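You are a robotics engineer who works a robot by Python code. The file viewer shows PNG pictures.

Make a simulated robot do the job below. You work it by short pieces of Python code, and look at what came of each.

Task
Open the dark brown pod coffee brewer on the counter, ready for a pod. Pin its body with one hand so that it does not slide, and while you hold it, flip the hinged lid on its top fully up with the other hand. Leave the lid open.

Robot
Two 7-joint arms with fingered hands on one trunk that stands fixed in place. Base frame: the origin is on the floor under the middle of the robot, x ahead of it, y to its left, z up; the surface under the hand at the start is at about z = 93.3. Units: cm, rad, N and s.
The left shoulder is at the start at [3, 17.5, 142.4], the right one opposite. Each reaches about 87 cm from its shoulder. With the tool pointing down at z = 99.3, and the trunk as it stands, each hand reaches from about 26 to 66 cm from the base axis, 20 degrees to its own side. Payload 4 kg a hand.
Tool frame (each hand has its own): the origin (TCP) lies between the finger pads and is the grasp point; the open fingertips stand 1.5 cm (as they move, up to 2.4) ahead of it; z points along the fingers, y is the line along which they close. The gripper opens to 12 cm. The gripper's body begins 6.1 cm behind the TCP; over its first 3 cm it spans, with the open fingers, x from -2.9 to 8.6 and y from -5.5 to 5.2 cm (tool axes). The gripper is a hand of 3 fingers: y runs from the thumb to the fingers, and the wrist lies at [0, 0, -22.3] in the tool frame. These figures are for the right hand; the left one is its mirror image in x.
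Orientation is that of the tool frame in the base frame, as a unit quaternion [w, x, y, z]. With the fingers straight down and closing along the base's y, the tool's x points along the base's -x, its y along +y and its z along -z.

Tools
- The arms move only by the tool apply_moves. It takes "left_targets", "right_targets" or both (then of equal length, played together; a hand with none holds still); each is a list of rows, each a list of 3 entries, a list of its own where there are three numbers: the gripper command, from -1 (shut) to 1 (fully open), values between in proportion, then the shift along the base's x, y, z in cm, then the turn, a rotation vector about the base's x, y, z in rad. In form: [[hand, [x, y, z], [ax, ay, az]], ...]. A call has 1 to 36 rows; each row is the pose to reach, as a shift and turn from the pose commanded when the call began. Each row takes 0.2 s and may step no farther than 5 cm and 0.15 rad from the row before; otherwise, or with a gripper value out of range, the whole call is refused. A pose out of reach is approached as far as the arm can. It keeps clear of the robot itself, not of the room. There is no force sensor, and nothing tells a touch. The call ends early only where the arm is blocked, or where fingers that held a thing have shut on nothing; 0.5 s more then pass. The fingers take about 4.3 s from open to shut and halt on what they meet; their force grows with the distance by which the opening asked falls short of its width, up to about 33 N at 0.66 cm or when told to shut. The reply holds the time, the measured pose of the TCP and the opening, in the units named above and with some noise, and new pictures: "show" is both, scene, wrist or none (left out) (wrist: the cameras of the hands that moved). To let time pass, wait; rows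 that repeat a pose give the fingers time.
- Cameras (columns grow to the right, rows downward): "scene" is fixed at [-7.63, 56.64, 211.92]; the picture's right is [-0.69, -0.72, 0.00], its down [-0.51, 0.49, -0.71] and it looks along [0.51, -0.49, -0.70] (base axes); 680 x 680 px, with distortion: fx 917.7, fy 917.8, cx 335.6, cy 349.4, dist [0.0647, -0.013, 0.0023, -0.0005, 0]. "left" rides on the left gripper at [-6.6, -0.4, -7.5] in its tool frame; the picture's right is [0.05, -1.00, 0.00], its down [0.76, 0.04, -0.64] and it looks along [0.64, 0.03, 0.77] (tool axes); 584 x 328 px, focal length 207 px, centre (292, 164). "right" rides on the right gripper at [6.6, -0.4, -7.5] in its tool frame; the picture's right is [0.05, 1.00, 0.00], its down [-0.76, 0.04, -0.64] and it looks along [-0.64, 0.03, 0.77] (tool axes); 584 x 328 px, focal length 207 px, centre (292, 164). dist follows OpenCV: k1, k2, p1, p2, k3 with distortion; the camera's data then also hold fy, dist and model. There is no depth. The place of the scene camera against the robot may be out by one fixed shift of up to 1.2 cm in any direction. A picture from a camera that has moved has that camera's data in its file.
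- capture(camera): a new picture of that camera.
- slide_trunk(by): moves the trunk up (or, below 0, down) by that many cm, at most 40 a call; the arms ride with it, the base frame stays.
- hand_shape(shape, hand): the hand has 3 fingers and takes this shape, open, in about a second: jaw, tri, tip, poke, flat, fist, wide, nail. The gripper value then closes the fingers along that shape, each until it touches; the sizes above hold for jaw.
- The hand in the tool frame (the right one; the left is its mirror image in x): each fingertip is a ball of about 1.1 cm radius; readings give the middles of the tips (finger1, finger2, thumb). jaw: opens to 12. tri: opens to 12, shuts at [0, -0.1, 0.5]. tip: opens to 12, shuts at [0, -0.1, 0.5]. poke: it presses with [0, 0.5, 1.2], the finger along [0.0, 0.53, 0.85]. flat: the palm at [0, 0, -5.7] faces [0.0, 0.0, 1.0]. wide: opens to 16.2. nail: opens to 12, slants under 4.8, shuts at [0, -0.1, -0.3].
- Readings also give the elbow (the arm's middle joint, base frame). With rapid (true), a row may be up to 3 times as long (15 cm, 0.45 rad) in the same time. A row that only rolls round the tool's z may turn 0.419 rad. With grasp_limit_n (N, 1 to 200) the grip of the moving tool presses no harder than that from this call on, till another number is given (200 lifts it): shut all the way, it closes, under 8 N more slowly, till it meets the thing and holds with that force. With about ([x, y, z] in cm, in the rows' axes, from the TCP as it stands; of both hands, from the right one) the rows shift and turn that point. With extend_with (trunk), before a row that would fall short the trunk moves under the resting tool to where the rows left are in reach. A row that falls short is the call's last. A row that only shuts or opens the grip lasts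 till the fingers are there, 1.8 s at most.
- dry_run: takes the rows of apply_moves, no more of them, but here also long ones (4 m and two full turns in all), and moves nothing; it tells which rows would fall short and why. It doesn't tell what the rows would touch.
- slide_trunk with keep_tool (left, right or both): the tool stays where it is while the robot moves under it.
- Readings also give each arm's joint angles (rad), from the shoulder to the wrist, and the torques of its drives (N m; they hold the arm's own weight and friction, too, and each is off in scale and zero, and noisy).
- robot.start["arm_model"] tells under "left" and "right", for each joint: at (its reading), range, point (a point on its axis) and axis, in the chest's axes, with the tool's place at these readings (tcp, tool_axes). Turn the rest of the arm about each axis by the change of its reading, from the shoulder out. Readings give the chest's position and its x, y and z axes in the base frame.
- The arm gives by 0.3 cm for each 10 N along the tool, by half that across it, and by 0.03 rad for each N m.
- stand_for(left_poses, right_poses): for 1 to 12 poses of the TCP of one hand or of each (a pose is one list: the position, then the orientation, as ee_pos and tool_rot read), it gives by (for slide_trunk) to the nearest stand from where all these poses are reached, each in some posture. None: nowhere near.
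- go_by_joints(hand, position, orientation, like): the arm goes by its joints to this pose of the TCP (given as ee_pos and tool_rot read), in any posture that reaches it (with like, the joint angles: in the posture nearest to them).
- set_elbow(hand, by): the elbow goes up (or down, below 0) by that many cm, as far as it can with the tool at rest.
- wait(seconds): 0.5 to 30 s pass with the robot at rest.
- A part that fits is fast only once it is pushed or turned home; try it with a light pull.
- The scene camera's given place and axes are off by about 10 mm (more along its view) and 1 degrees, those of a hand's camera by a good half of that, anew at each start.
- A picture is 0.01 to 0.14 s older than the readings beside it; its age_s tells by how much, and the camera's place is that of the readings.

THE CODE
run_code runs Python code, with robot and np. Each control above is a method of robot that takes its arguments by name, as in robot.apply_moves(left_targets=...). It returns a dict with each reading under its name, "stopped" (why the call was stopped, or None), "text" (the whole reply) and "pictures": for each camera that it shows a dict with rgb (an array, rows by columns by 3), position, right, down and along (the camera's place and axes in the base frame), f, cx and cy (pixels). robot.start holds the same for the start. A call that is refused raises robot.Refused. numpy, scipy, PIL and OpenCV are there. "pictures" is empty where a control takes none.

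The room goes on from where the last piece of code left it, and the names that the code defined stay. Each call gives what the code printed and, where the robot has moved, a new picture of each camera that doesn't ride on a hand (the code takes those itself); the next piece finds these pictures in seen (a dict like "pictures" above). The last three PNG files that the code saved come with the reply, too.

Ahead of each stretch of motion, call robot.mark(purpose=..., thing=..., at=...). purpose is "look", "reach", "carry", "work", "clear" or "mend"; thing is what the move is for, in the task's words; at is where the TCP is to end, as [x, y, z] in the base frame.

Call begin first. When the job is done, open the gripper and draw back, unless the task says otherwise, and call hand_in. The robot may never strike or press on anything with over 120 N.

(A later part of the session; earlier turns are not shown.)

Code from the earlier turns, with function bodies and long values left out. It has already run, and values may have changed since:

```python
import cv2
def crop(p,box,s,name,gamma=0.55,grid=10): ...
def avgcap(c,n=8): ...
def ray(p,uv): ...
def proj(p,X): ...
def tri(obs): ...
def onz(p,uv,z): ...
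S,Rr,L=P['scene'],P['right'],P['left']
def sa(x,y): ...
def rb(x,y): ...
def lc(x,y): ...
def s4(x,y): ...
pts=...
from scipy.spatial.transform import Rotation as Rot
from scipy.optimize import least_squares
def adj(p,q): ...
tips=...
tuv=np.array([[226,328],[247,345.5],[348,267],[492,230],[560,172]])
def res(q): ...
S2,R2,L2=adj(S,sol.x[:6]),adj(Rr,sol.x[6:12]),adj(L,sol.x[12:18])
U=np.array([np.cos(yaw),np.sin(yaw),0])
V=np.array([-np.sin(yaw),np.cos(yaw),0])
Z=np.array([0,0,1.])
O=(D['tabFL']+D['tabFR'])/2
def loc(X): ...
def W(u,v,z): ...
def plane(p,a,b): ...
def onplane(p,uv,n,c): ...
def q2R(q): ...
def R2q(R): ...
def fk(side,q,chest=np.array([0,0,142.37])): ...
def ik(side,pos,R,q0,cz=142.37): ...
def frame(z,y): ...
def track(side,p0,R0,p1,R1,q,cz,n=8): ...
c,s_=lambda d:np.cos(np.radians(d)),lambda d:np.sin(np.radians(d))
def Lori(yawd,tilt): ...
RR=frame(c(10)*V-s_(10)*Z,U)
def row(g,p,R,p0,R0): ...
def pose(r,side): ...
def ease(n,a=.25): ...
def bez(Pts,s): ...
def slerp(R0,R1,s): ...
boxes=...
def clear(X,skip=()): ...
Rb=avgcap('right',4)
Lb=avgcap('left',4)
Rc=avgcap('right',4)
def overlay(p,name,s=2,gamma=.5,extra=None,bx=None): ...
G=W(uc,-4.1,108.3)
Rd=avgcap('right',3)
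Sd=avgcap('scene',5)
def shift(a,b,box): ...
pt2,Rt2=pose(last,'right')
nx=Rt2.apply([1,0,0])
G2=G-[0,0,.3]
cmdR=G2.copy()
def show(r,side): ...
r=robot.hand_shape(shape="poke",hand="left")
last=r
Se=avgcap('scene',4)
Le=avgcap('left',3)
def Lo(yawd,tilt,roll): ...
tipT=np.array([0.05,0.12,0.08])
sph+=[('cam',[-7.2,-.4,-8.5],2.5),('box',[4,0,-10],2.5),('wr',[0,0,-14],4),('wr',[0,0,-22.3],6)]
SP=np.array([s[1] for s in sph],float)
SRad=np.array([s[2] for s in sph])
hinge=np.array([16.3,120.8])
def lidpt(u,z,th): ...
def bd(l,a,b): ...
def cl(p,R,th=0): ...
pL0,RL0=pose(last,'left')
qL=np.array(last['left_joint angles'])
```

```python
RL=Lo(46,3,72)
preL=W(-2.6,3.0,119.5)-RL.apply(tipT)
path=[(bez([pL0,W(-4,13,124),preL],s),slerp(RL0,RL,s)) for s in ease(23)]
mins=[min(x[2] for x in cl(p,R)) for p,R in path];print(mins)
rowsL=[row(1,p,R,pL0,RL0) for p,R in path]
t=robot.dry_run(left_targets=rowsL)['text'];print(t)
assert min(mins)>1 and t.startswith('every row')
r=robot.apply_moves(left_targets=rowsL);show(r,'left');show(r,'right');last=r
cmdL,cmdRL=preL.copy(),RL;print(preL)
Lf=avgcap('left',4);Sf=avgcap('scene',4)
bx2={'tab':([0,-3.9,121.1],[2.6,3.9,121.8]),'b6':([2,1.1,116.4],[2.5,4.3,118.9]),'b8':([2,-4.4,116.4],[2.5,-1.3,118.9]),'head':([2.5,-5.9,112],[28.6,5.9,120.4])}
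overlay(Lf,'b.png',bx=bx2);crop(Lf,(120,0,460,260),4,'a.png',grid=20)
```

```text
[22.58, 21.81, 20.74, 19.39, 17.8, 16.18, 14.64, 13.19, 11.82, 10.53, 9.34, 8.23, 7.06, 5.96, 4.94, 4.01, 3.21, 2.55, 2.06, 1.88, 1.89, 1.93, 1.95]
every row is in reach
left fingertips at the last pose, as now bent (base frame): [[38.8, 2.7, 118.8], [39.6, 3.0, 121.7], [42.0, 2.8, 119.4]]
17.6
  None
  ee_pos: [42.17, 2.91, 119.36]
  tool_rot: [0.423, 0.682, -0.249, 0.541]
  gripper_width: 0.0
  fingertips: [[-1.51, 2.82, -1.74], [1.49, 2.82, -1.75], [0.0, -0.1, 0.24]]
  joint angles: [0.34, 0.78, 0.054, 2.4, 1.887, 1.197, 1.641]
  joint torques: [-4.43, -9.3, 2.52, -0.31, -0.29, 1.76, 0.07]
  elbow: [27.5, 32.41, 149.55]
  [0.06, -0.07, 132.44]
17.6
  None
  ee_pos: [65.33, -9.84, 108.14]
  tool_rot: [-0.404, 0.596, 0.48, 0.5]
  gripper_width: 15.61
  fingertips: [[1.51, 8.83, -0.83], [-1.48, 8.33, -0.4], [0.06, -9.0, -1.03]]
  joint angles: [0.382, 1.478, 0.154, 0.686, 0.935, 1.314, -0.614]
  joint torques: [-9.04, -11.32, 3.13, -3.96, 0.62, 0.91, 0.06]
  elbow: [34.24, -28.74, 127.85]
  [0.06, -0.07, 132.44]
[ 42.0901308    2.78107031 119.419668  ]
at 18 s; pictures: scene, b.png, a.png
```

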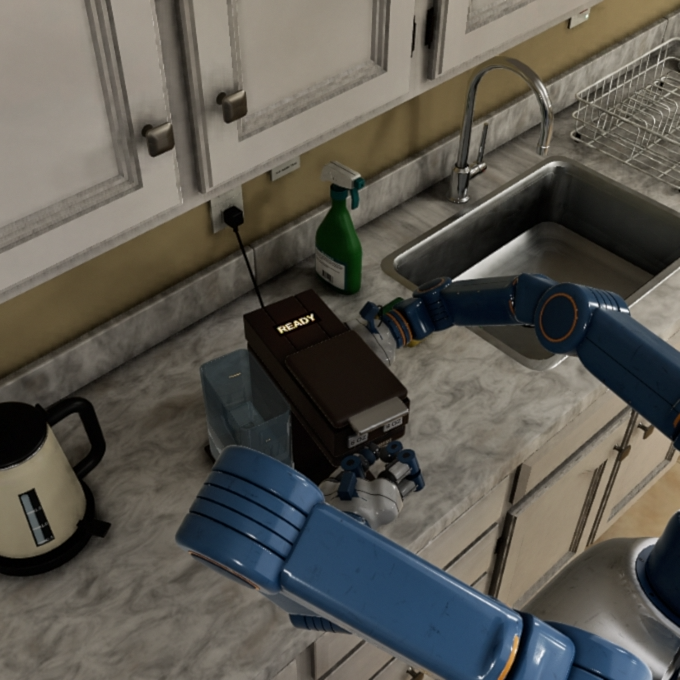

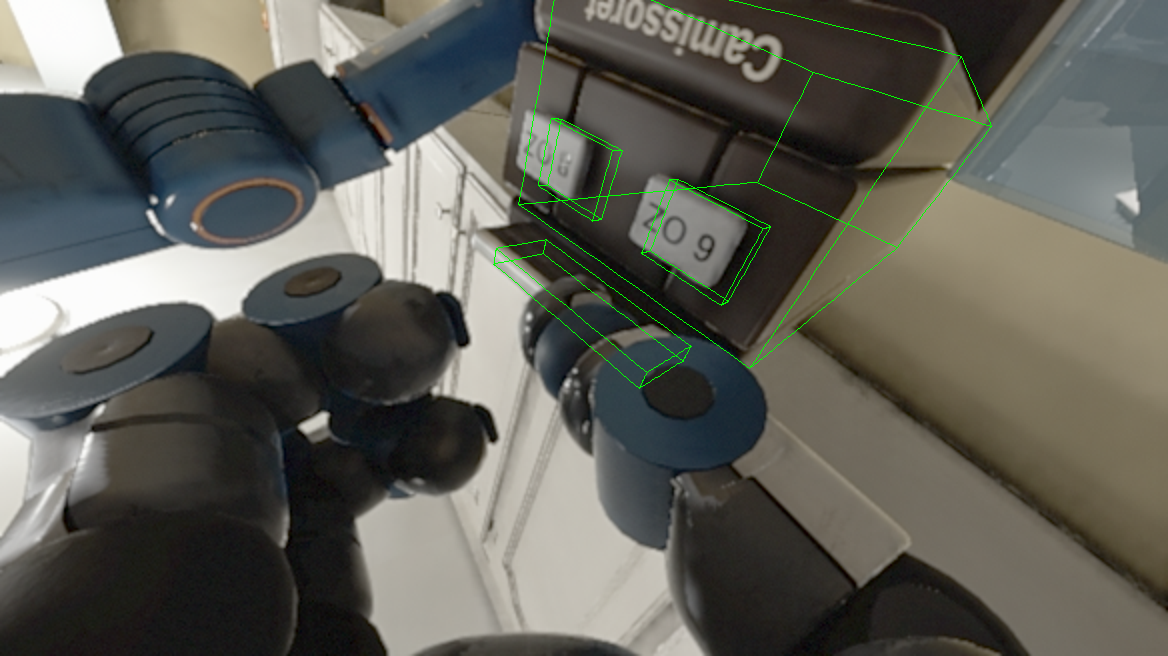

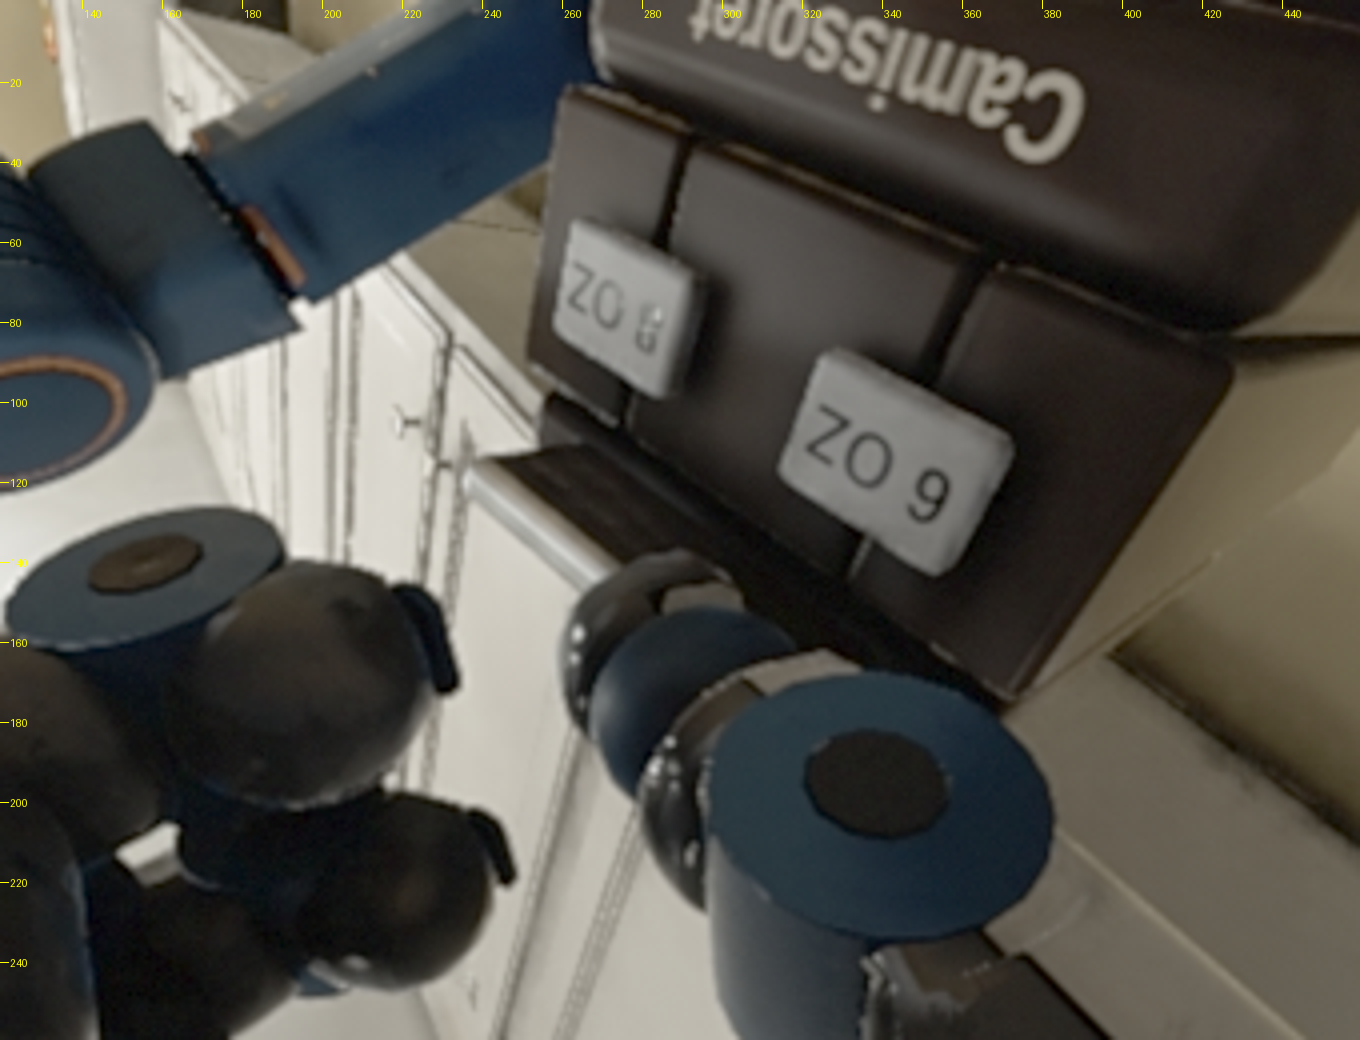

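```python
def la(x,y):return (120+x/4-.5,y/4-.5)
pLf,RLf=pose(last,'left')
tipsL=RLf.apply(np.array(last['left_fingertips']))+pLf
print(proj(Lf,tipsL),[la(300,683),la(393,892),la(660,650)]);print(proj(S2,tipsL),[loc(t) for t in tipsL])
print(shift(S,Sf,(275,305,325,340)),shift(S,Sf,(345,400,385,440)))
crop(Sf,(325,385,435,510),10,'a.png');crop(Rb,(350,70,470,150),9,'b.png');crop(Lb,(370,0,490,50),9,'c.png')
```

```text
[[220.09801872 174.41931067]
 [237.56552427 220.90638547]
 [297.17784455 167.0653334 ]] [(194.5, 170.25), (217.75, 222.5), (284.5, 162.0)]
[[393.53064762 473.70533392]
 [387.58696149 457.12488327]
 [372.1823944  454.20580573]] [array([ -6.03,   2.36, 118.89]), array([ -5.26,   2.9 , 121.74]), array([ -2.3 ,   3.17, 119.32])]
[-0.02 -0.01] [-0.17 -0.01]
at 18 s; pictures: a.png, b.png, c.png
```

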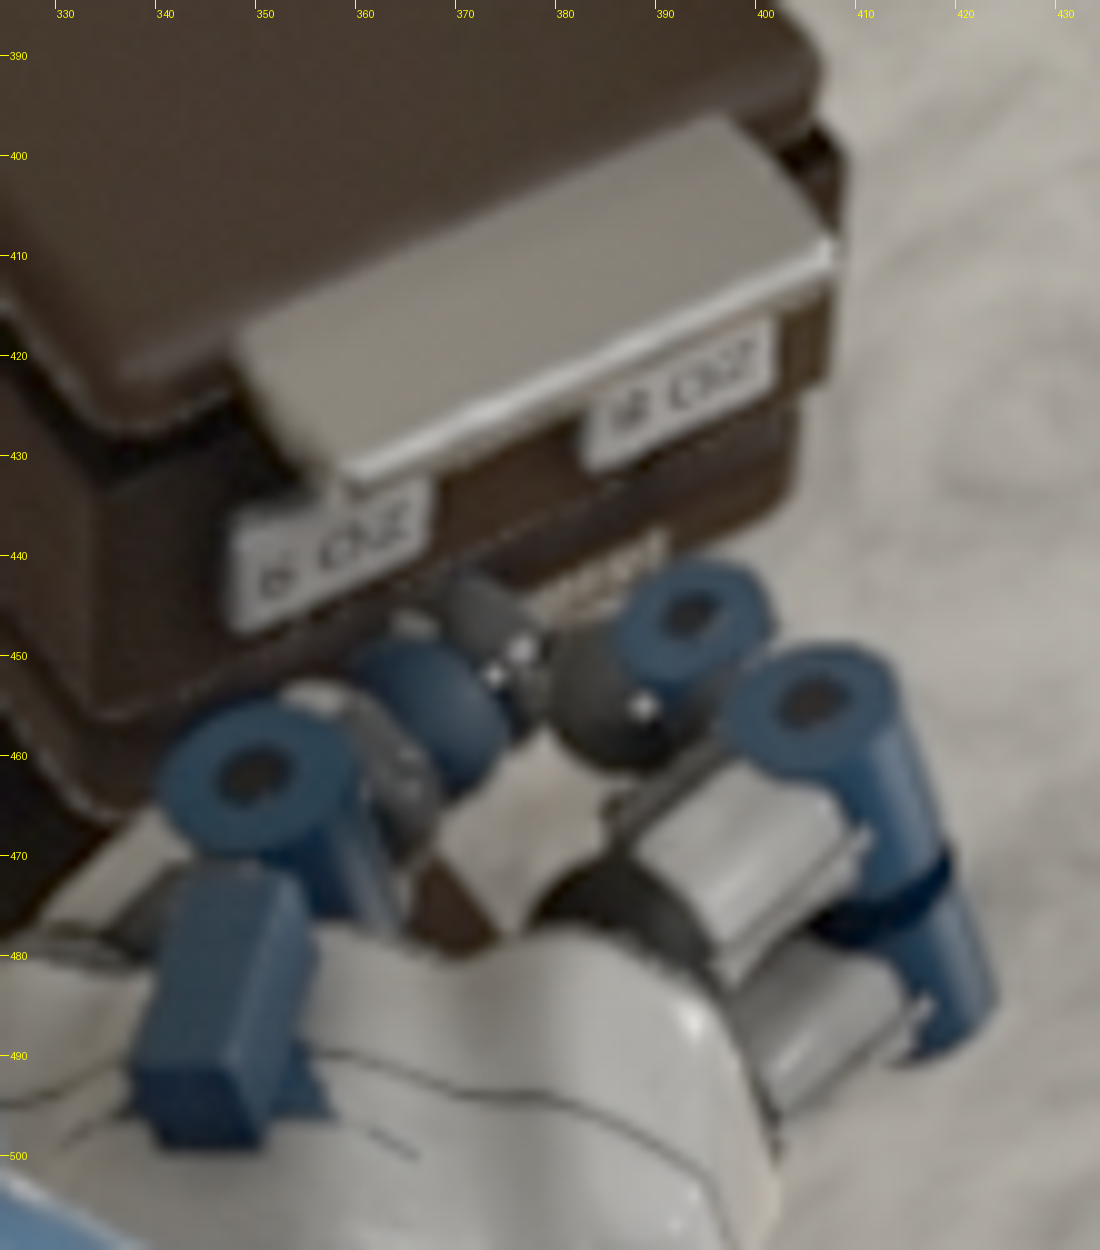

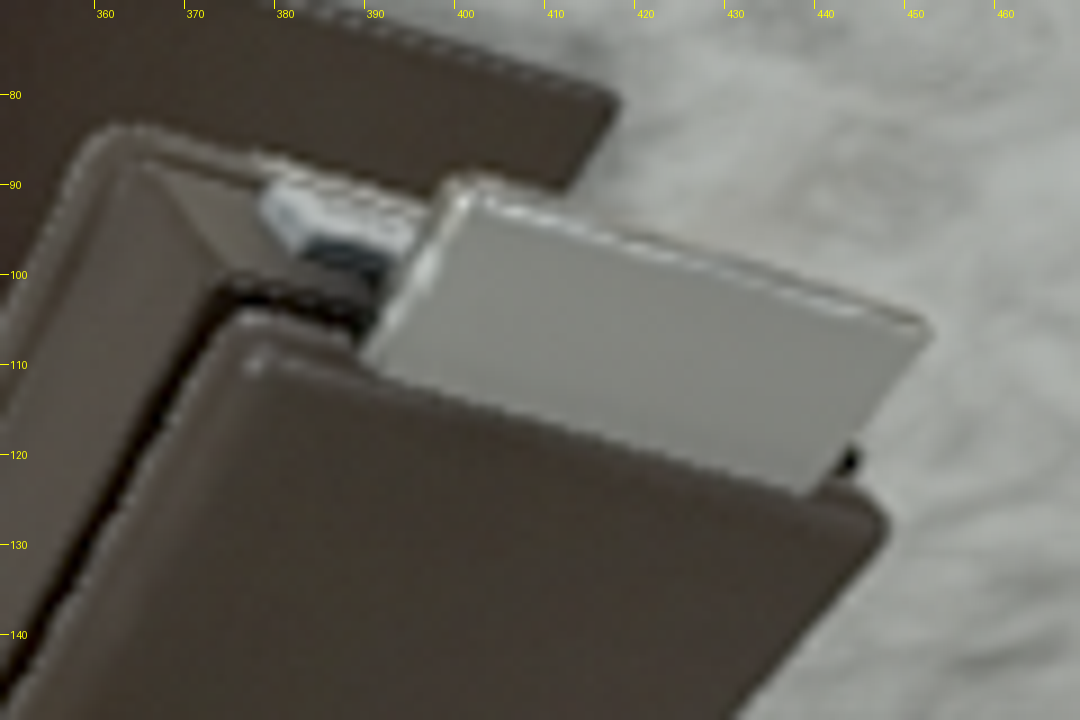

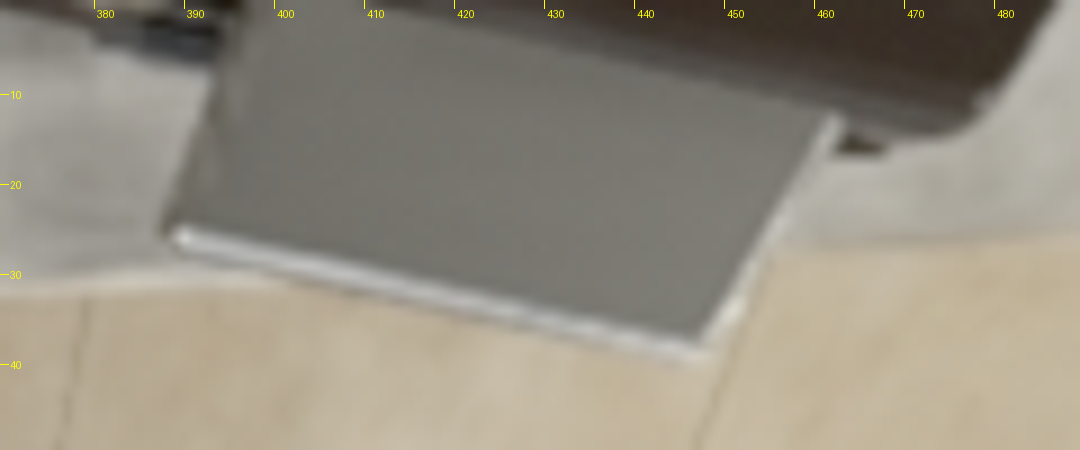

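```python
def adjm(p,q):
    B=np.stack([p['right'],p['down'],p['along']],1);return adj(p,np.r_[B@q[:3],B@q[3:]])
def sf(x,y):return (325+x/10-.5,385+y/10-.5)
def rb2(x,y):return (350+x/9-.5,70+y/9-.5)
def lb2(x,y):return (370+x/9-.5,y/9-.5)
P2={k:list(v) for k,v in pts.items()}
P2['tabFL']+=[(Rb,rb2(930,332)),(Lb,lb2(180,238))]
P2['tabFR']+=[(Rb,rb2(465,196)),(Lb,lb2(705,355)),(Lf,la(466,485))]
P2['tabBR']+=[(Rb,rb2(370,365)),(Lb,lb2(840,118))]
P2['6']=[(S,sf(276,577)),(Lf,la(930,495))];P2['Z6']=[(S,sf(392,525)),(Lf,la(828,435))]
P2['8']=[(S,sf(630,412)),(Lf,la(650,328))];P2['Z8']=[(S,sf(738,362)),(Lf,la(582,283))]
P2['headFL']=[(S,sf(98,485)),(Lf,la(1008,700))]
P2['bodyFR']+=[(Lf,la(530,358)),(Rb,rb2(225,280))]
keys=list(P2)
cams={id(S):(S,0),id(Rr):(Rr,1),id(Rb):(Rb,1),id(L):(L,2),id(Lb):(Lb,2),id(Lf):(Lf,2)}
def res(q):
    C={i:adjm(p,q[6*j:6*j+6]) for i,(p,j) in cams.items()}
    X=q[18:].reshape(-1,3);r=[]
    for k,x in zip(keys,X):
        w=1 if k in('tabFL','tabFR','ready','bodyBR','baseFR','baseFL','tabBR','6','8','Z6','Z8') else .4
        for p,uv in P2[k]: r+=list(w*(proj(C[id(p)],x)[0]-uv)/(2 if p is Lf else 1.0 if p is S else .8))
    r+=list(((proj(C[id(S)],tips)-tuv)/3).ravel())
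    r+=list(((proj(C[id(S)],tipsL[1:])-[sf(628,692),sf(478,660)])/1.5).ravel())
    r+=list(((proj(C[id(Lf)],tipsL)-[(196.5,170.2),(218.8,221.7),(284.5,162)])/2.5).ravel())
    r+=list(q[:3]/.7)+list(q[3:6]/.012)+list(q[6:9]/.4)+list(q[9:12]/.008)+list(q[12:15]/.4)+list(q[15:18]/.008)
    D=dict(zip(keys,X))
    r+=[(D['tabFL'][2]-D['tabFR'][2])/.1,(D['baseFL'][2]-D['baseFR'][2])/.1,(D['ready'][2]-D['bodyBR'][2])/.2]
    return np.array(r)
sol=least_squares(res,np.r_[np.zeros(18),np.concatenate([tri(P2[k])[0] for k in keys])]);print(sol.cost,sol.x[:18].round(3))
mS,mR,mL=sol.x[:6],sol.x[6:12],sol.x[12:18]
D2=dict(zip(keys,sol.x[18:].reshape(-1,3)))
for k in keys:print(k,loc(D2[k]))
Lf2=adjm(Lf,mL);ub=loc(D2['6'])[0]
print('btn',[loc(onplane(Lf2,la(*xy),U,U@O+ub)) for xy in[(825,345),(1015,445),(938,580),(775,470),(668,402)]])
print('tab bottom',[loc(onplane(Lf2,la(*xy),V,V@D2['tabFR'])) for xy in[(480,458),(595,443)]])
overlay(Lf2,'b.png',bx=bx2)
```

```text
9.764970833528302 [-0.212  0.042 -0.723 -0.007  0.001 -0.007  0.111 -0.175  0.234  0.002
 -0.004 -0.001  0.547  0.198  0.672  0.006  0.002 -0.011]
tabFL [-1.200e-01  3.720e+00  1.213e+02]
tabFR [ -0.13  -3.98 121.25]
tabBL [  2.38   3.7  121.63]
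tabBR [  2.46  -3.93 121.35]
lidBR [ 16.49  -5.55 121.26]
lidBL [ 16.24   5.28 121.63]
bodyBR [ 28.65  -5.91 119.75]
ready [ 2.312e+01 -4.000e-02  1.198e+02]
baseFR [ 2.33 -5.72 94.64]
baseFL [ 2.31 14.69 94.64]
tankFL [ 12.93  14.01 114.94]
tankBL [ 26.72  14.1  115.18]
bodyFR [  2.35  -5.8  119.62]
6 [  1.54   3.66 117.48]
Z6 [  1.51   1.88 117.48]
8 [  1.51  -1.94 117.47]
Z8 [  1.52  -3.73 117.4 ]
headFL [  2.46   5.79 119.79]
btn [array([  1.54,   1.33, 116.43]), array([  1.54,   4.37, 116.41]), array([  1.54,   4.31, 118.42]), array([  1.54,   1.25, 118.37]), array([  1.54,  -1.18, 118.39])]
tab bottom [array([ 8.0000e-02, -3.9800e+00,  1.2066e+02]), array([  2.84,  -3.98, 120.63])]
at 18 s; pictures: b.png
```

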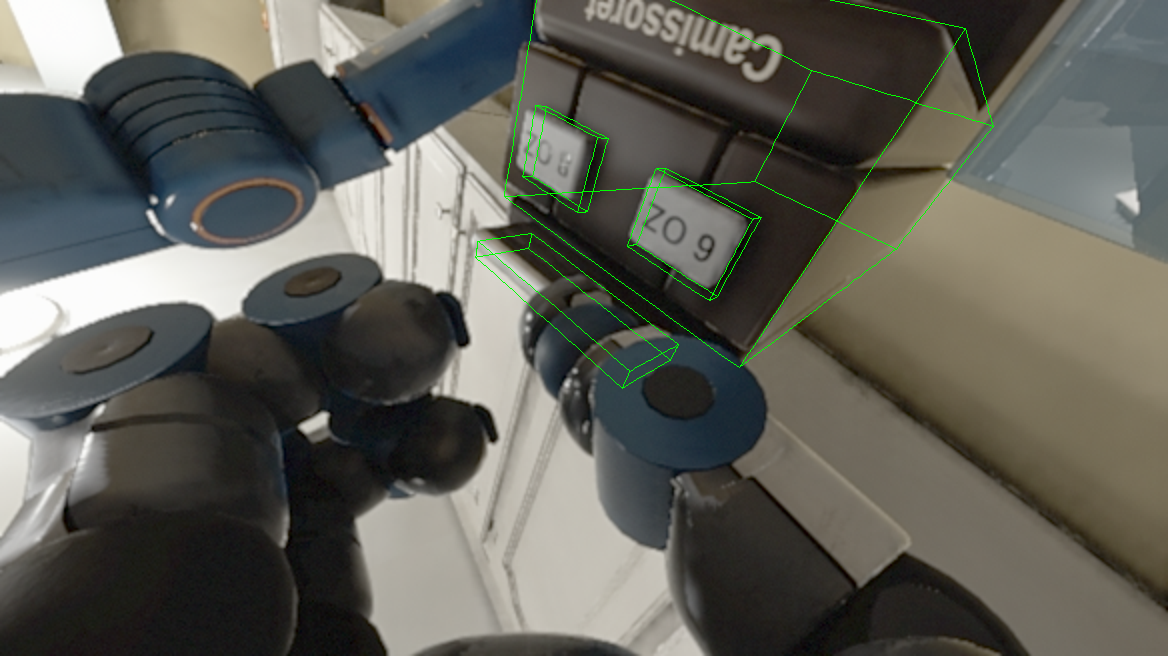

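```python
tipT=np.array([0,-.1,.24]);SP[0]=tipT
hinge=np.array([16.4,120.4])
boxes['btn']=([1.5,-4.4,116.4],[2.5,4.4,118.4]);boxes['head']=([2.4,-5.9,111.5],[28.7,5.9,119.8])
bias=pLf-preL;print(bias)
eng=[.75,119.55]
def arc(th):
    u,z=lidpt(*eng,th);R=Rot.from_rotvec(V*np.radians(th)*.25)*RL
    return W(u,0,z)-R.apply(tipT)-bias*.6,R
def at(u,v,z):return W(u,v,z)-RL.apply(tipT)-bias*.6,RL
path=[at(-1.9,2,119.3),at(-1.1,.7,119.25),at(-.3,.1,119.25),at(.25,0,119.4),at(.6,0,119.85)]+[arc(t) for t in(4,8,13,19,25,31,37,43,48,52,55)]
full=path+[arc(t) for t in(70,85,100,115)]
print(robot.dry_run(left_targets=[row(1,p,R,cmdL,cmdRL) for p,R in full])['text'])
q=np.array(last['left_joint angles'])
for p,R in full:
    q,e,J=ik('left',p,R,q,132.4);print(cl(p,R)[:3],q.round(1))
```

```text
[ 0.0798692   0.12892969 -0.059668  ]
every row is in reach
left fingertips at the last pose, as now bent (base frame): [[62.1, -5.5, 136.4], [64.2, -5.3, 138.5], [65.6, -5.3, 135.0]]
[('head', 'tip', 3.2), ('btn', 'tip', 2.5), ('tank', 't2', 14.5)] [0.3 0.8 0.1 2.4 1.9 1.2 1.6]
[('head', 'tip', 2.4), ('btn', 'tip', 1.7), ('tank', 't2', 13.8)] [0.3 0.8 0.1 2.4 2.  1.2 1.6]
[('head', 'tip', 1.6), ('btn', 'tip', 0.9), ('tank', 't2', 13.1)] [0.3 0.8 0.1 2.4 2.  1.2 1.6]
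[('head', 'tip', 1.1), ('btn', 'tip', 0.5), ('tank', 't2', 12.6)] [0.3 0.8 0.1 2.3 2.  1.2 1.6]
[('head', 'tip', 0.7), ('btn', 't2', 0.5), ('tank', 't2', 12.4)] [0.3 0.8 0.1 2.3 2.  1.2 1.6]
[('head', 'tip', 0.8), ('btn', 't2', 0.9), ('tank', 't2', 12.5)] [0.2 0.8 0.1 2.3 2.  1.1 1.7]
[('head', 't2', 1.4), ('btn', 't2', 1.8), ('tank', 't2', 12.9)] [0.2 0.7 0.1 2.4 2.  1.1 1.7]
[('head', 't2', 2.2), ('btn', 't2', 3.0), ('tank', 't2', 13.3)] [0.2 0.7 0.1 2.4 2.  1.1 1.8]
[('head', 't1', 3.3), ('btn', 't2', 4.4), ('tank', 't2', 13.8)] [0.2 0.6 0.2 2.4 2.  1.  1.9]
[('head', 't1', 4.5), ('btn', 'palm', 5.7), ('tank', 't1', 14.3)] [0.2 0.6 0.2 2.4 2.  1.  1.9]
[('head', 'palm', 5.4), ('btn', 'cam', 6.0), ('tank', 't1', 14.7)] [0.2 0.5 0.2 2.3 2.  0.9 2. ]
[('head', 'cam', 6.3), ('btn', 'cam', 6.3), ('tank', 't1', 15.2)] [0.2 0.5 0.2 2.3 2.  0.8 2.1]
[('head', 'cam', 6.4), ('btn', 'cam', 6.8), ('tank', 't1', 15.6)] [0.2 0.5 0.2 2.3 2.  0.8 2.2]
[('head', 'cam', 6.7), ('btn', 'cam', 7.3), ('tank', 't1', 16.0)] [0.2 0.4 0.2 2.2 1.9 0.8 2.3]
[('head', 'cam', 7.0), ('btn', 'cam', 7.8), ('tank', 't1', 16.2)] [0.1 0.4 0.2 2.2 1.9 0.7 2.4]
[('head', 'cam', 7.2), ('btn', 'cam', 8.2), ('tank', 't1', 16.4)] [0.1 0.4 0.2 2.2 1.9 0.7 2.4]
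[('head', 'cam', 8.8), ('btn', 'cam', 10.1), ('tank', 'cam', 16.8)] [0.1 0.5 0.2 2.  1.7 0.6 2.7]
[('head', 'cam', 10.4), ('btn', 'cam', 12.0), ('tank', 'cam', 16.2)] [-0.2  0.5 -0.1  1.8  1.6  0.7  3. ]
[('head', 'cam', 11.1), ('btn', 'cam', 13.7), ('tank', 'cam', 15.5)] [-0.1  0.6  0.1  1.7  1.6  0.6  3. ]
[('head', 'cam', 10.7), ('btn', 'cam', 15.1), ('tank', 'cam', 14.5)] [-0.1  0.7  0.1  1.6  1.6  0.5  3. ]
at 18 s; pictures: scene
```

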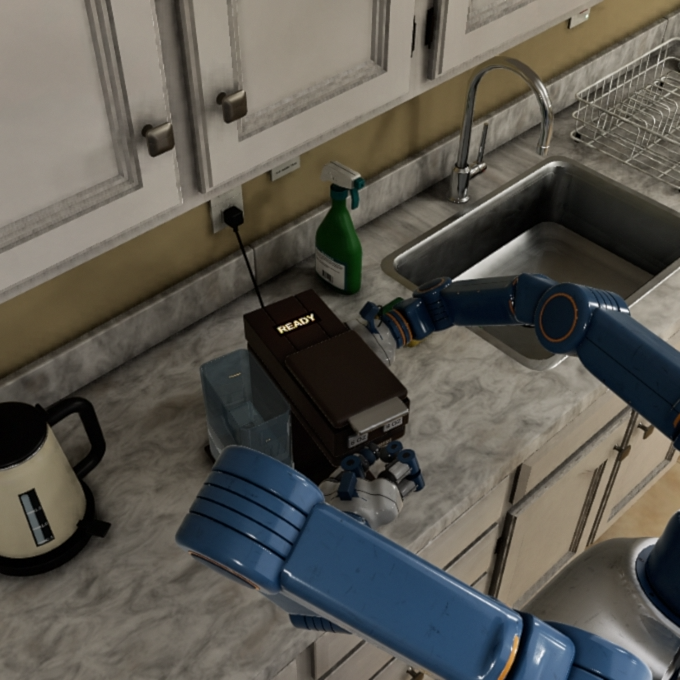

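```python
def arc(th):
    u,z=lidpt(*eng,th);R=Rot.from_rotvec(V*np.radians(th)*.08)*RL
    return W(u,0,z)-R.apply(tipT)-bias*.6,R
def goL(path):
    global cmdL,cmdRL,last
    r=robot.apply_moves(left_targets=[row(1,p,R,cmdL,cmdRL) for p,R in path]);last=r
    cmdL,cmdRL=path[-1];show(r,'left');show(r,'right');print('dev',(np.array(r['left_ee_pos'])-cmdL).round(2));return r
path=[at(-1.9,2,119.3),at(-1.1,.7,119.25),at(-.3,.1,119.25),at(.25,0,119.35),at(.55,0,119.75)]+[arc(t) for t in(3,7,12,18,23,27)]
robot.mark(purpose="work",thing="flip the hinged lid up",at=[float(x) for x in arc(95)[0]])
r=goL(path)
Lg=avgcap('left',3);Sg=avgcap('scene',4)
crop(Lg,(0,0,584,328),2,'b.png',grid=50);crop(Sg,(230,270,450,490),5,'a.png')
print(shift(S,Sg,(275,285,325,335)))
```

```text
20.3
  None
  ee_pos: [45.81, -1.04, 126.88]
  tool_rot: [0.424, 0.693, -0.243, 0.53]
  gripper_width: 0.0
  fingertips: [[-1.51, 2.82, -1.74], [1.49, 2.82, -1.75], [-0.01, -0.25, 0.23]]
  joint angles: [0.218, 0.59, 0.183, 2.358, 2.032, 1.012, 1.859]
  joint torques: [-4.68, -8.89, 3.29, -2.97, 0.04, 2.39, -0.03]
  elbow: [23.79, 30.1, 155.18]
  [0.06, -0.06, 132.43]
20.3
  None
  ee_pos: [65.35, -9.88, 108.12]
  tool_rot: [-0.404, 0.597, 0.479, 0.501]
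  gripper_width: 15.69
  fingertips: [[1.51, 8.83, -0.83], [-1.65, 8.33, -0.28], [0.06, -9.0, -1.03]]
  joint angles: [0.382, 1.478, 0.154, 0.689, 0.935, 1.311, -0.614]
  joint torques: [-9.58, -11.34, 3.32, -4.24, 0.47, 1.3, 0.09]
  elbow: [34.25, -28.6, 127.95]
  [0.06, -0.06, 132.43]
dev [0.07 0.14 0.04]
[-0.04 -0.01]
at 20 s; pictures: scene, b.png, a.png
```

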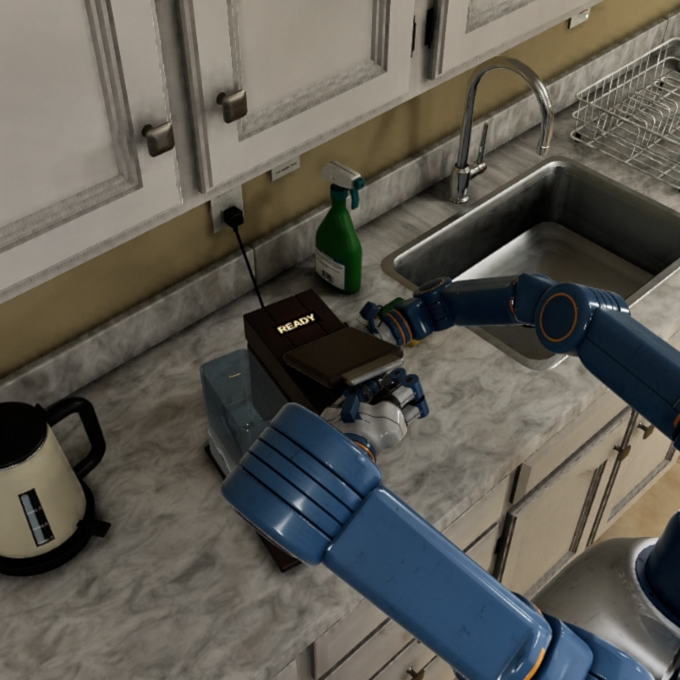

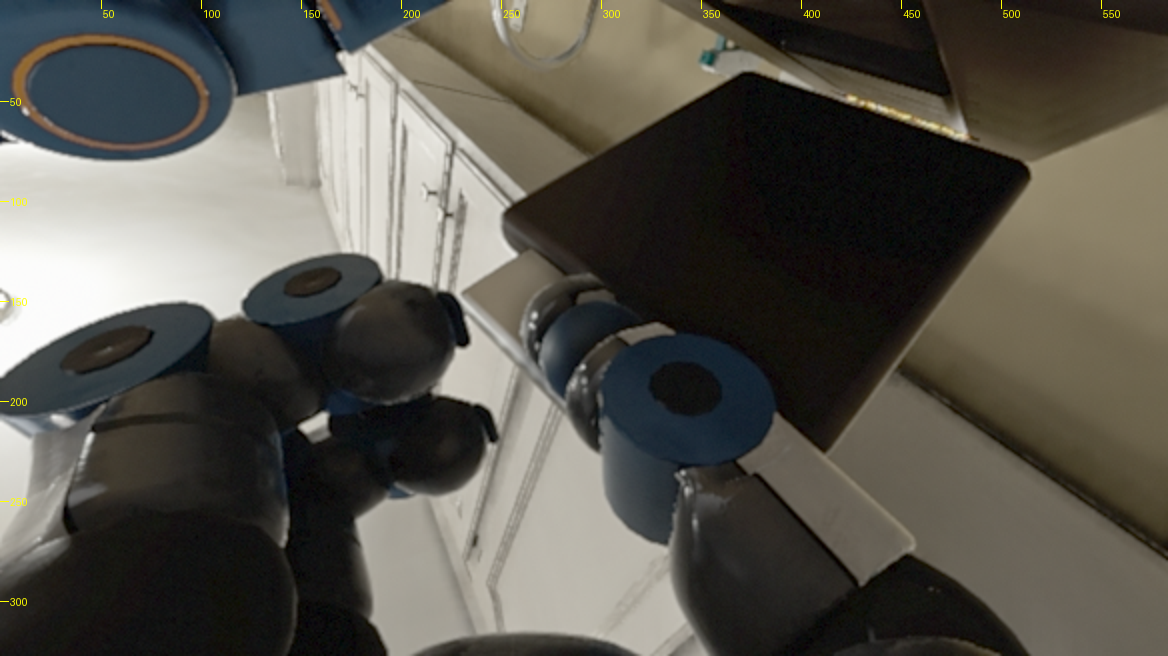

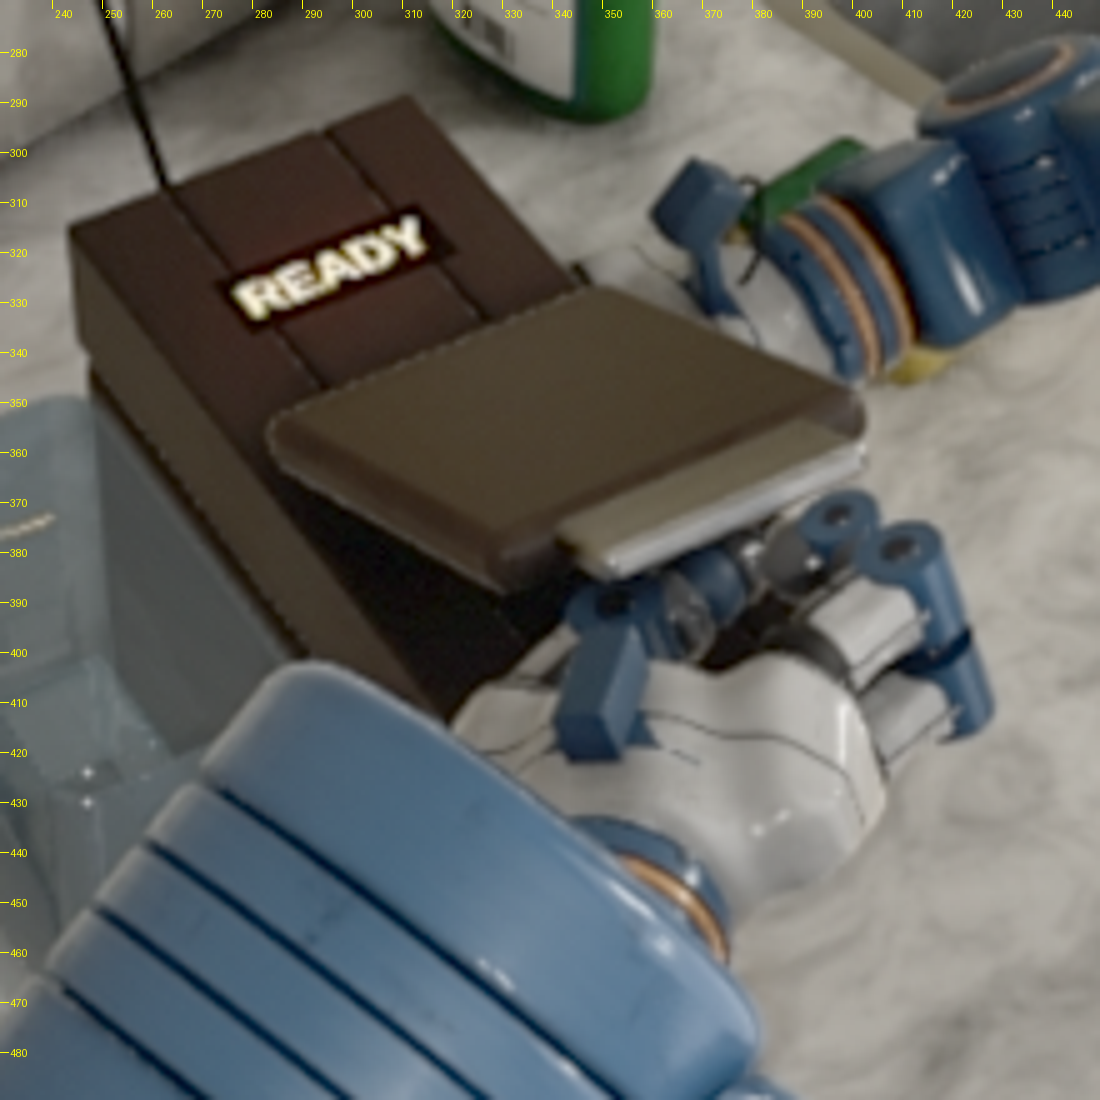

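```python
S3=adjm(S,mS);Lg2=adjm(Lg,mL)
def sg(x,y):return (230+x/5-.5,270+y/5-.5)
def h2(x,y):return (x/2-.5,y/2-.5)
def onv(p,uv,v):return loc(onplane(p,uv,V,V@O+v))
X,e=tri([(S3,sg(863,450)),(Lg2,h2(464,305))]);print('tabFR',loc(X),e)
A0=[onv(S3,sa(1010,778),-3.95),onv(S3,sa(714,916),3.75),onv(S3,sa(270,480),5.5),onv(S3,sa(672,302),-5.3),onv(S3,sa(575,890),5.4)]
A1=[onv(S3,sg(863,450),-3.95),onv(S3,sg(608,563),3.75),onv(S3,sg(267,428),5.5),onv(S3,sg(596,285),-5.3),onv(S3,sg(508,592),5.4)]
def fithinge(A0,A1):
    def f(q):return np.concatenate([np.array([q[0]+(a[0]-q[0])*c(q[2])+(a[2]-q[1])*s_(q[2]),q[1]-(a[0]-q[0])*s_(q[2])+(a[2]-q[1])*c(q[2])])-b[[0,2]] for a,b in zip(A0,A1)])
    s=least_squares(f,[16.4,120.4,40]);return s.x.round(2),s.fun.round(2)
print(A0,A1,fithinge(A0,A1),sep='\n')
def tipnow():
    p,R=pose(last,'left');return loc(R.apply(last['left_fingertips'][2])+p)
print(tipnow())
print('rear bottom corners',onv(Lg2,h2(745,72),-5.5),onv(Lg2,h2(1028,165),5.5))
```

```text
tabFR [  1.96  -3.82 128.85] [0.02, 0.02]
[array([-1.0000e-02, -3.9500e+00,  1.2114e+02]), array([-4.0000e-02,  3.7500e+00,  1.2123e+02]), array([ 16.39,   5.5 , 121.02]), array([ 16.17,  -5.3 , 121.57]), array([  2.96,   5.4 , 120.03])]
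[array([  2.09,  -3.95, 128.66]), array([  2.01,   3.75, 128.79]), array([ 16.81,   5.5 , 121.53]), array([ 16.93,  -5.3 , 121.6 ]), array([  4.06,   5.4 , 126.72])]
(array([ 17.23, 120.49,  26.45]), array([-0.01,  0.09,  0.09,  0.05, -0.1 , -0.19, -0.17,  0.33,  0.19,
       -0.29]))
[  2.17   0.17 126.77]
rear bottom corners [ 16.14  -5.5  120.56] [ 22.99   5.5  120.16]
at 20 s; pictures: none, as the robot has not moved
```

```python
hinge=np.array([16.9,120.4])
r=goL([arc(t) for t in(30,35,41,47,53,59,65,70,74)])
Lh=avgcap('left',3);Sh=avgcap('scene',4)
crop(Lh,(0,0,584,328),2,'b.png',grid=50);crop(Sh,(220,220,440,440),5,'a.png')
print(tipnow())
```

```text
23.2
  None
  ee_pos: [55.02, -3.04, 135.8]
  tool_rot: [0.428, 0.714, -0.229, 0.504]
  gripper_width: 0.0
  fingertips: [[-1.51, 2.82, -1.74], [1.49, 2.82, -1.75], [-0.04, -0.11, 0.24]]
  joint angles: [0.129, 0.515, 0.271, 1.991, 1.845, 0.716, 2.4]
  joint torques: [-4.46, -9.87, 3.07, -5.38, 0.49, 1.62, 0.08]
  elbow: [22.18, 28.3, 157.38]
  [0.04, -0.14, 132.43]
23.2
  None
  ee_pos: [65.32, -9.88, 108.18]
  tool_rot: [-0.404, 0.598, 0.478, 0.501]
  gripper_width: 15.62
  fingertips: [[1.51, 8.83, -0.83], [-1.43, 8.24, -0.28], [0.06, -9.0, -1.03]]
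  joint angles: [0.384, 1.478, 0.154, 0.691, 0.937, 1.309, -0.616]
  joint torques: [-10.43, -11.55, 3.54, -4.66, 0.49, 1.35, 0.03]
  elbow: [33.97, -28.7, 127.89]
  [0.04, -0.14, 132.43]
dev [-0.08  0.13  0.01]
[1.1490e+01 3.0000e-02 1.3569e+02]
at 23 s; pictures: scene, b.png, a.png
```

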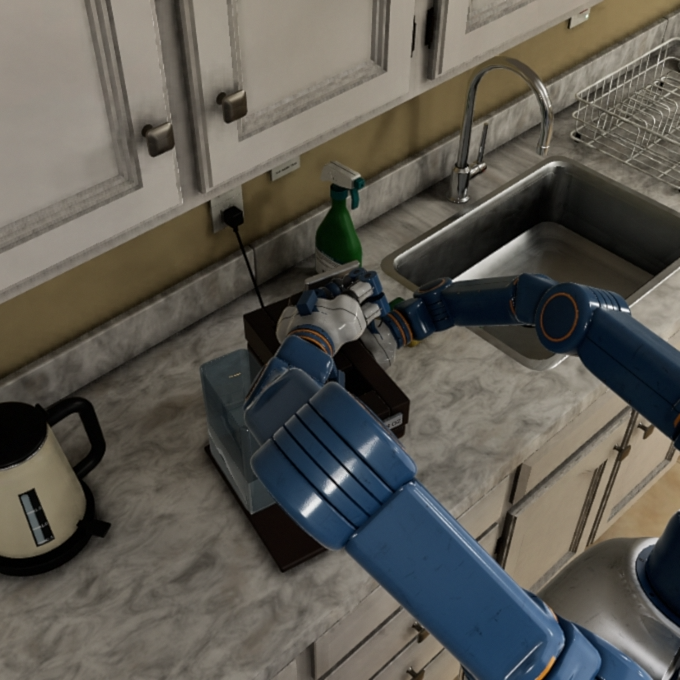

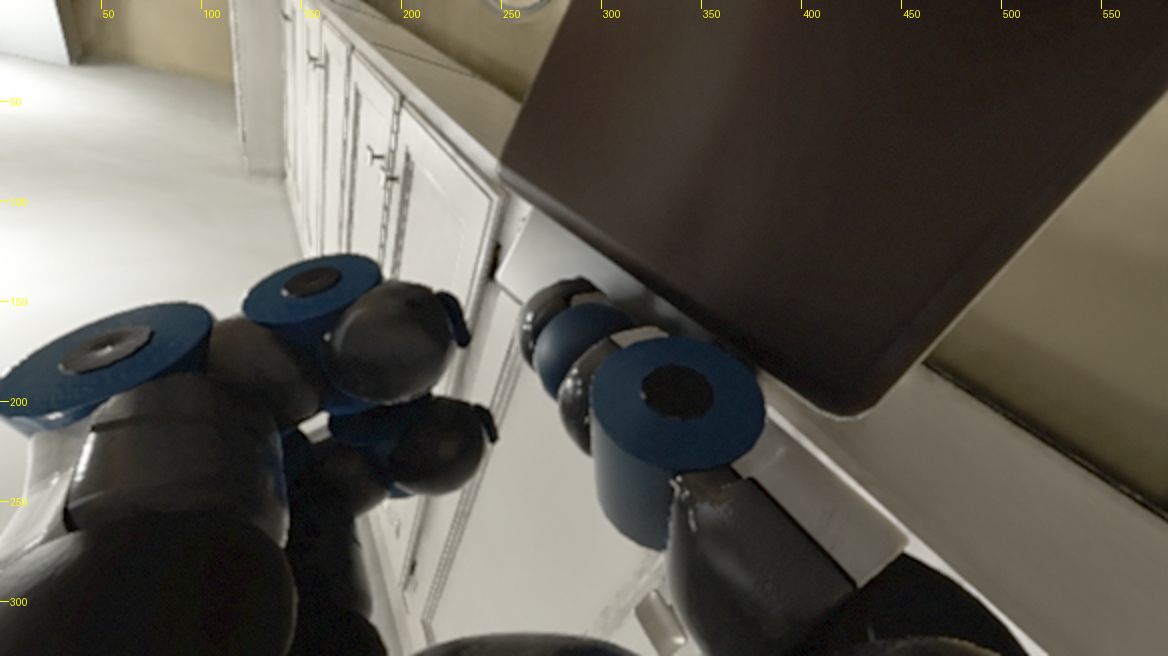

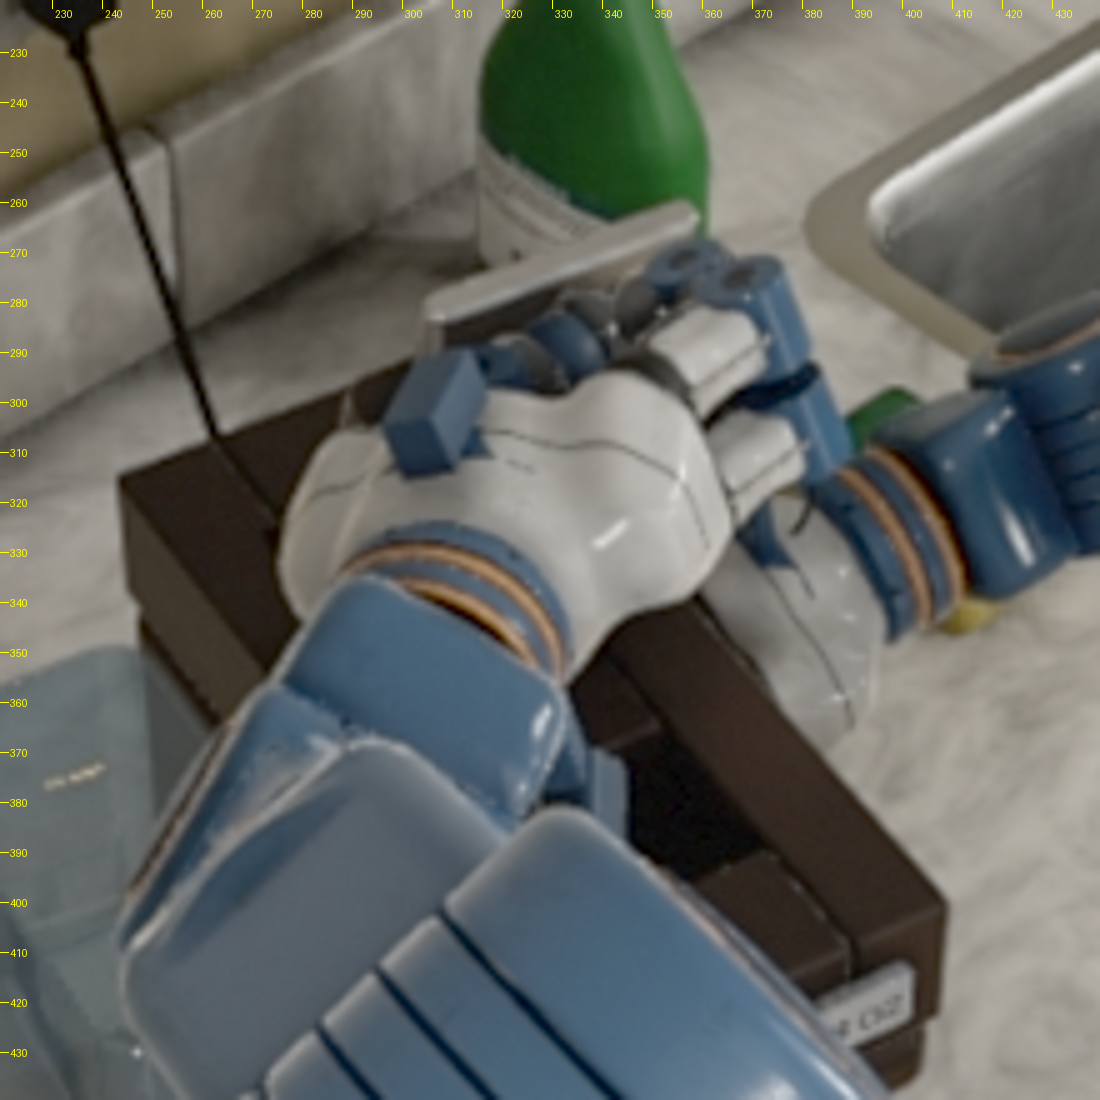

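```python
def sh(x,y):return (220+x/5-.5,220+y/5-.5)
Lh2=adjm(Lh,mL)
X,e=tri([(S3,sh(698,218)),(Lh2,h2(497,277))]);print('tabFR under',loc(X),e)
a=[onv(S3,sh(688,203),-3.95),onv(S3,sh(428,302),3.75)];print(a)
e1,e2=onv(Lh2,h2(500,162),-5.6),onv(Lh2,h2(568,0),-5.6);print(e1,e2,np.degrees(np.arctan2(e1[2]-e2[2],e2[0]-e1[0])))
n1,_=plane(Lh2,h2(500,162),h2(568,0));n2,_=plane(Lh2,h2(885,398),h2(1166,97));d=np.cross(n1,n2);d*=np.sign(d[2]);print('lid angle',np.degrees(np.arctan2(d[2],-d@U)),d@V)
T=np.array([[-.03,121.2],[2.03,128.75],np.mean(a,0)[[0,2]]])
s=least_squares(lambda q:np.linalg.norm(T-q[:2],axis=1)-q[2],[16,120,16]);print(s.x)
bb=(238,305,262,345)
print(shift(Sf,Sg,bb),shift(Sf,Sh,bb))
Rh=avgcap('right',2)
```

```text
tabFR under [ 12.73  -3.97 136.93] [0.01, 0.01]
[array([ 13.18,  -3.95, 137.11]), array([ 13.13,   3.75, 137.23])]
[ 13.16  -5.6  133.93] [ 14.1   -5.6  129.52] 77.96736657531476
lid angle 77.85622782145653 0.0006400620538516223
[ 16.92447595 120.63004365  16.96405332]
[ 0.02 -0.02] [ 0.02 -0.06]
at 23 s; pictures: none, as the robot has not moved
```

```python
def step(th):
    global cmdL,cmdRL,last
    p,R=arc(th);r=robot.apply_moves(left_targets=[row(1,p,R,cmdL,cmdRL)],show="both");last=r;cmdL,cmdRL=p,R
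    n=s_(th)*U+c(th)*Z;dev=(np.array(r['left_ee_pos'])-p)@n
    sft=shift(Sf,r['pictures']['scene'],(236,305,256,345))
    print(th,r['stopped'],'dev',round(dev,2),'thumb',r['left_fingertips'][2],'shift',sft,r['left_joint torques'],r['left_joint angles'][6],r['right_gripper_width'],r['right_ee_pos'])
    return r,(dev<-.25 or r['left_fingertips'][2][1]>.25 or np.linalg.norm(sft)>.5 or r['stopped'] is not None)
hist=[]
for th in(78.5,83,87.5,92,96.5,101,105.5,110):
    r,hit=step(th);hist.append((th,r))
    if hit:break
Li=avgcap('left',3);Si=avgcap('scene',4)
crop(Li,(0,0,584,328),2,'b.png',grid=50);crop(Si,(220,200,440,420),5,'a.png')
print(tipnow())
```

```text
78.5 None dev -0.07 thumb [-0.04, -0.11, 0.24] shift [ 0.02 -0.04] [-5.53, -10.05, 3.41, -5.31, 0.61, 1.53, 0.01] 2.44 15.61 [65.32, -9.84, 108.15]
83 None dev -0.1 thumb [-0.04, -0.11, 0.24] shift [ 0.03 -0.07] [-5.31, -10.29, 3.53, -5.28, 0.55, 1.4, 0.04] 2.501 15.62 [65.3, -9.84, 108.17]
87.5 None dev -0.06 thumb [-0.02, -0.01, 0.13] shift [-0.4  -0.42] [-5.49, -10.65, 3.5, -5.28, 0.62, 1.44, 0.01] 2.552 15.62 [65.3, -9.84, 108.16]
[ 15.12   0.16 136.53]
at 25 s; pictures: scene, b.png, a.png
```

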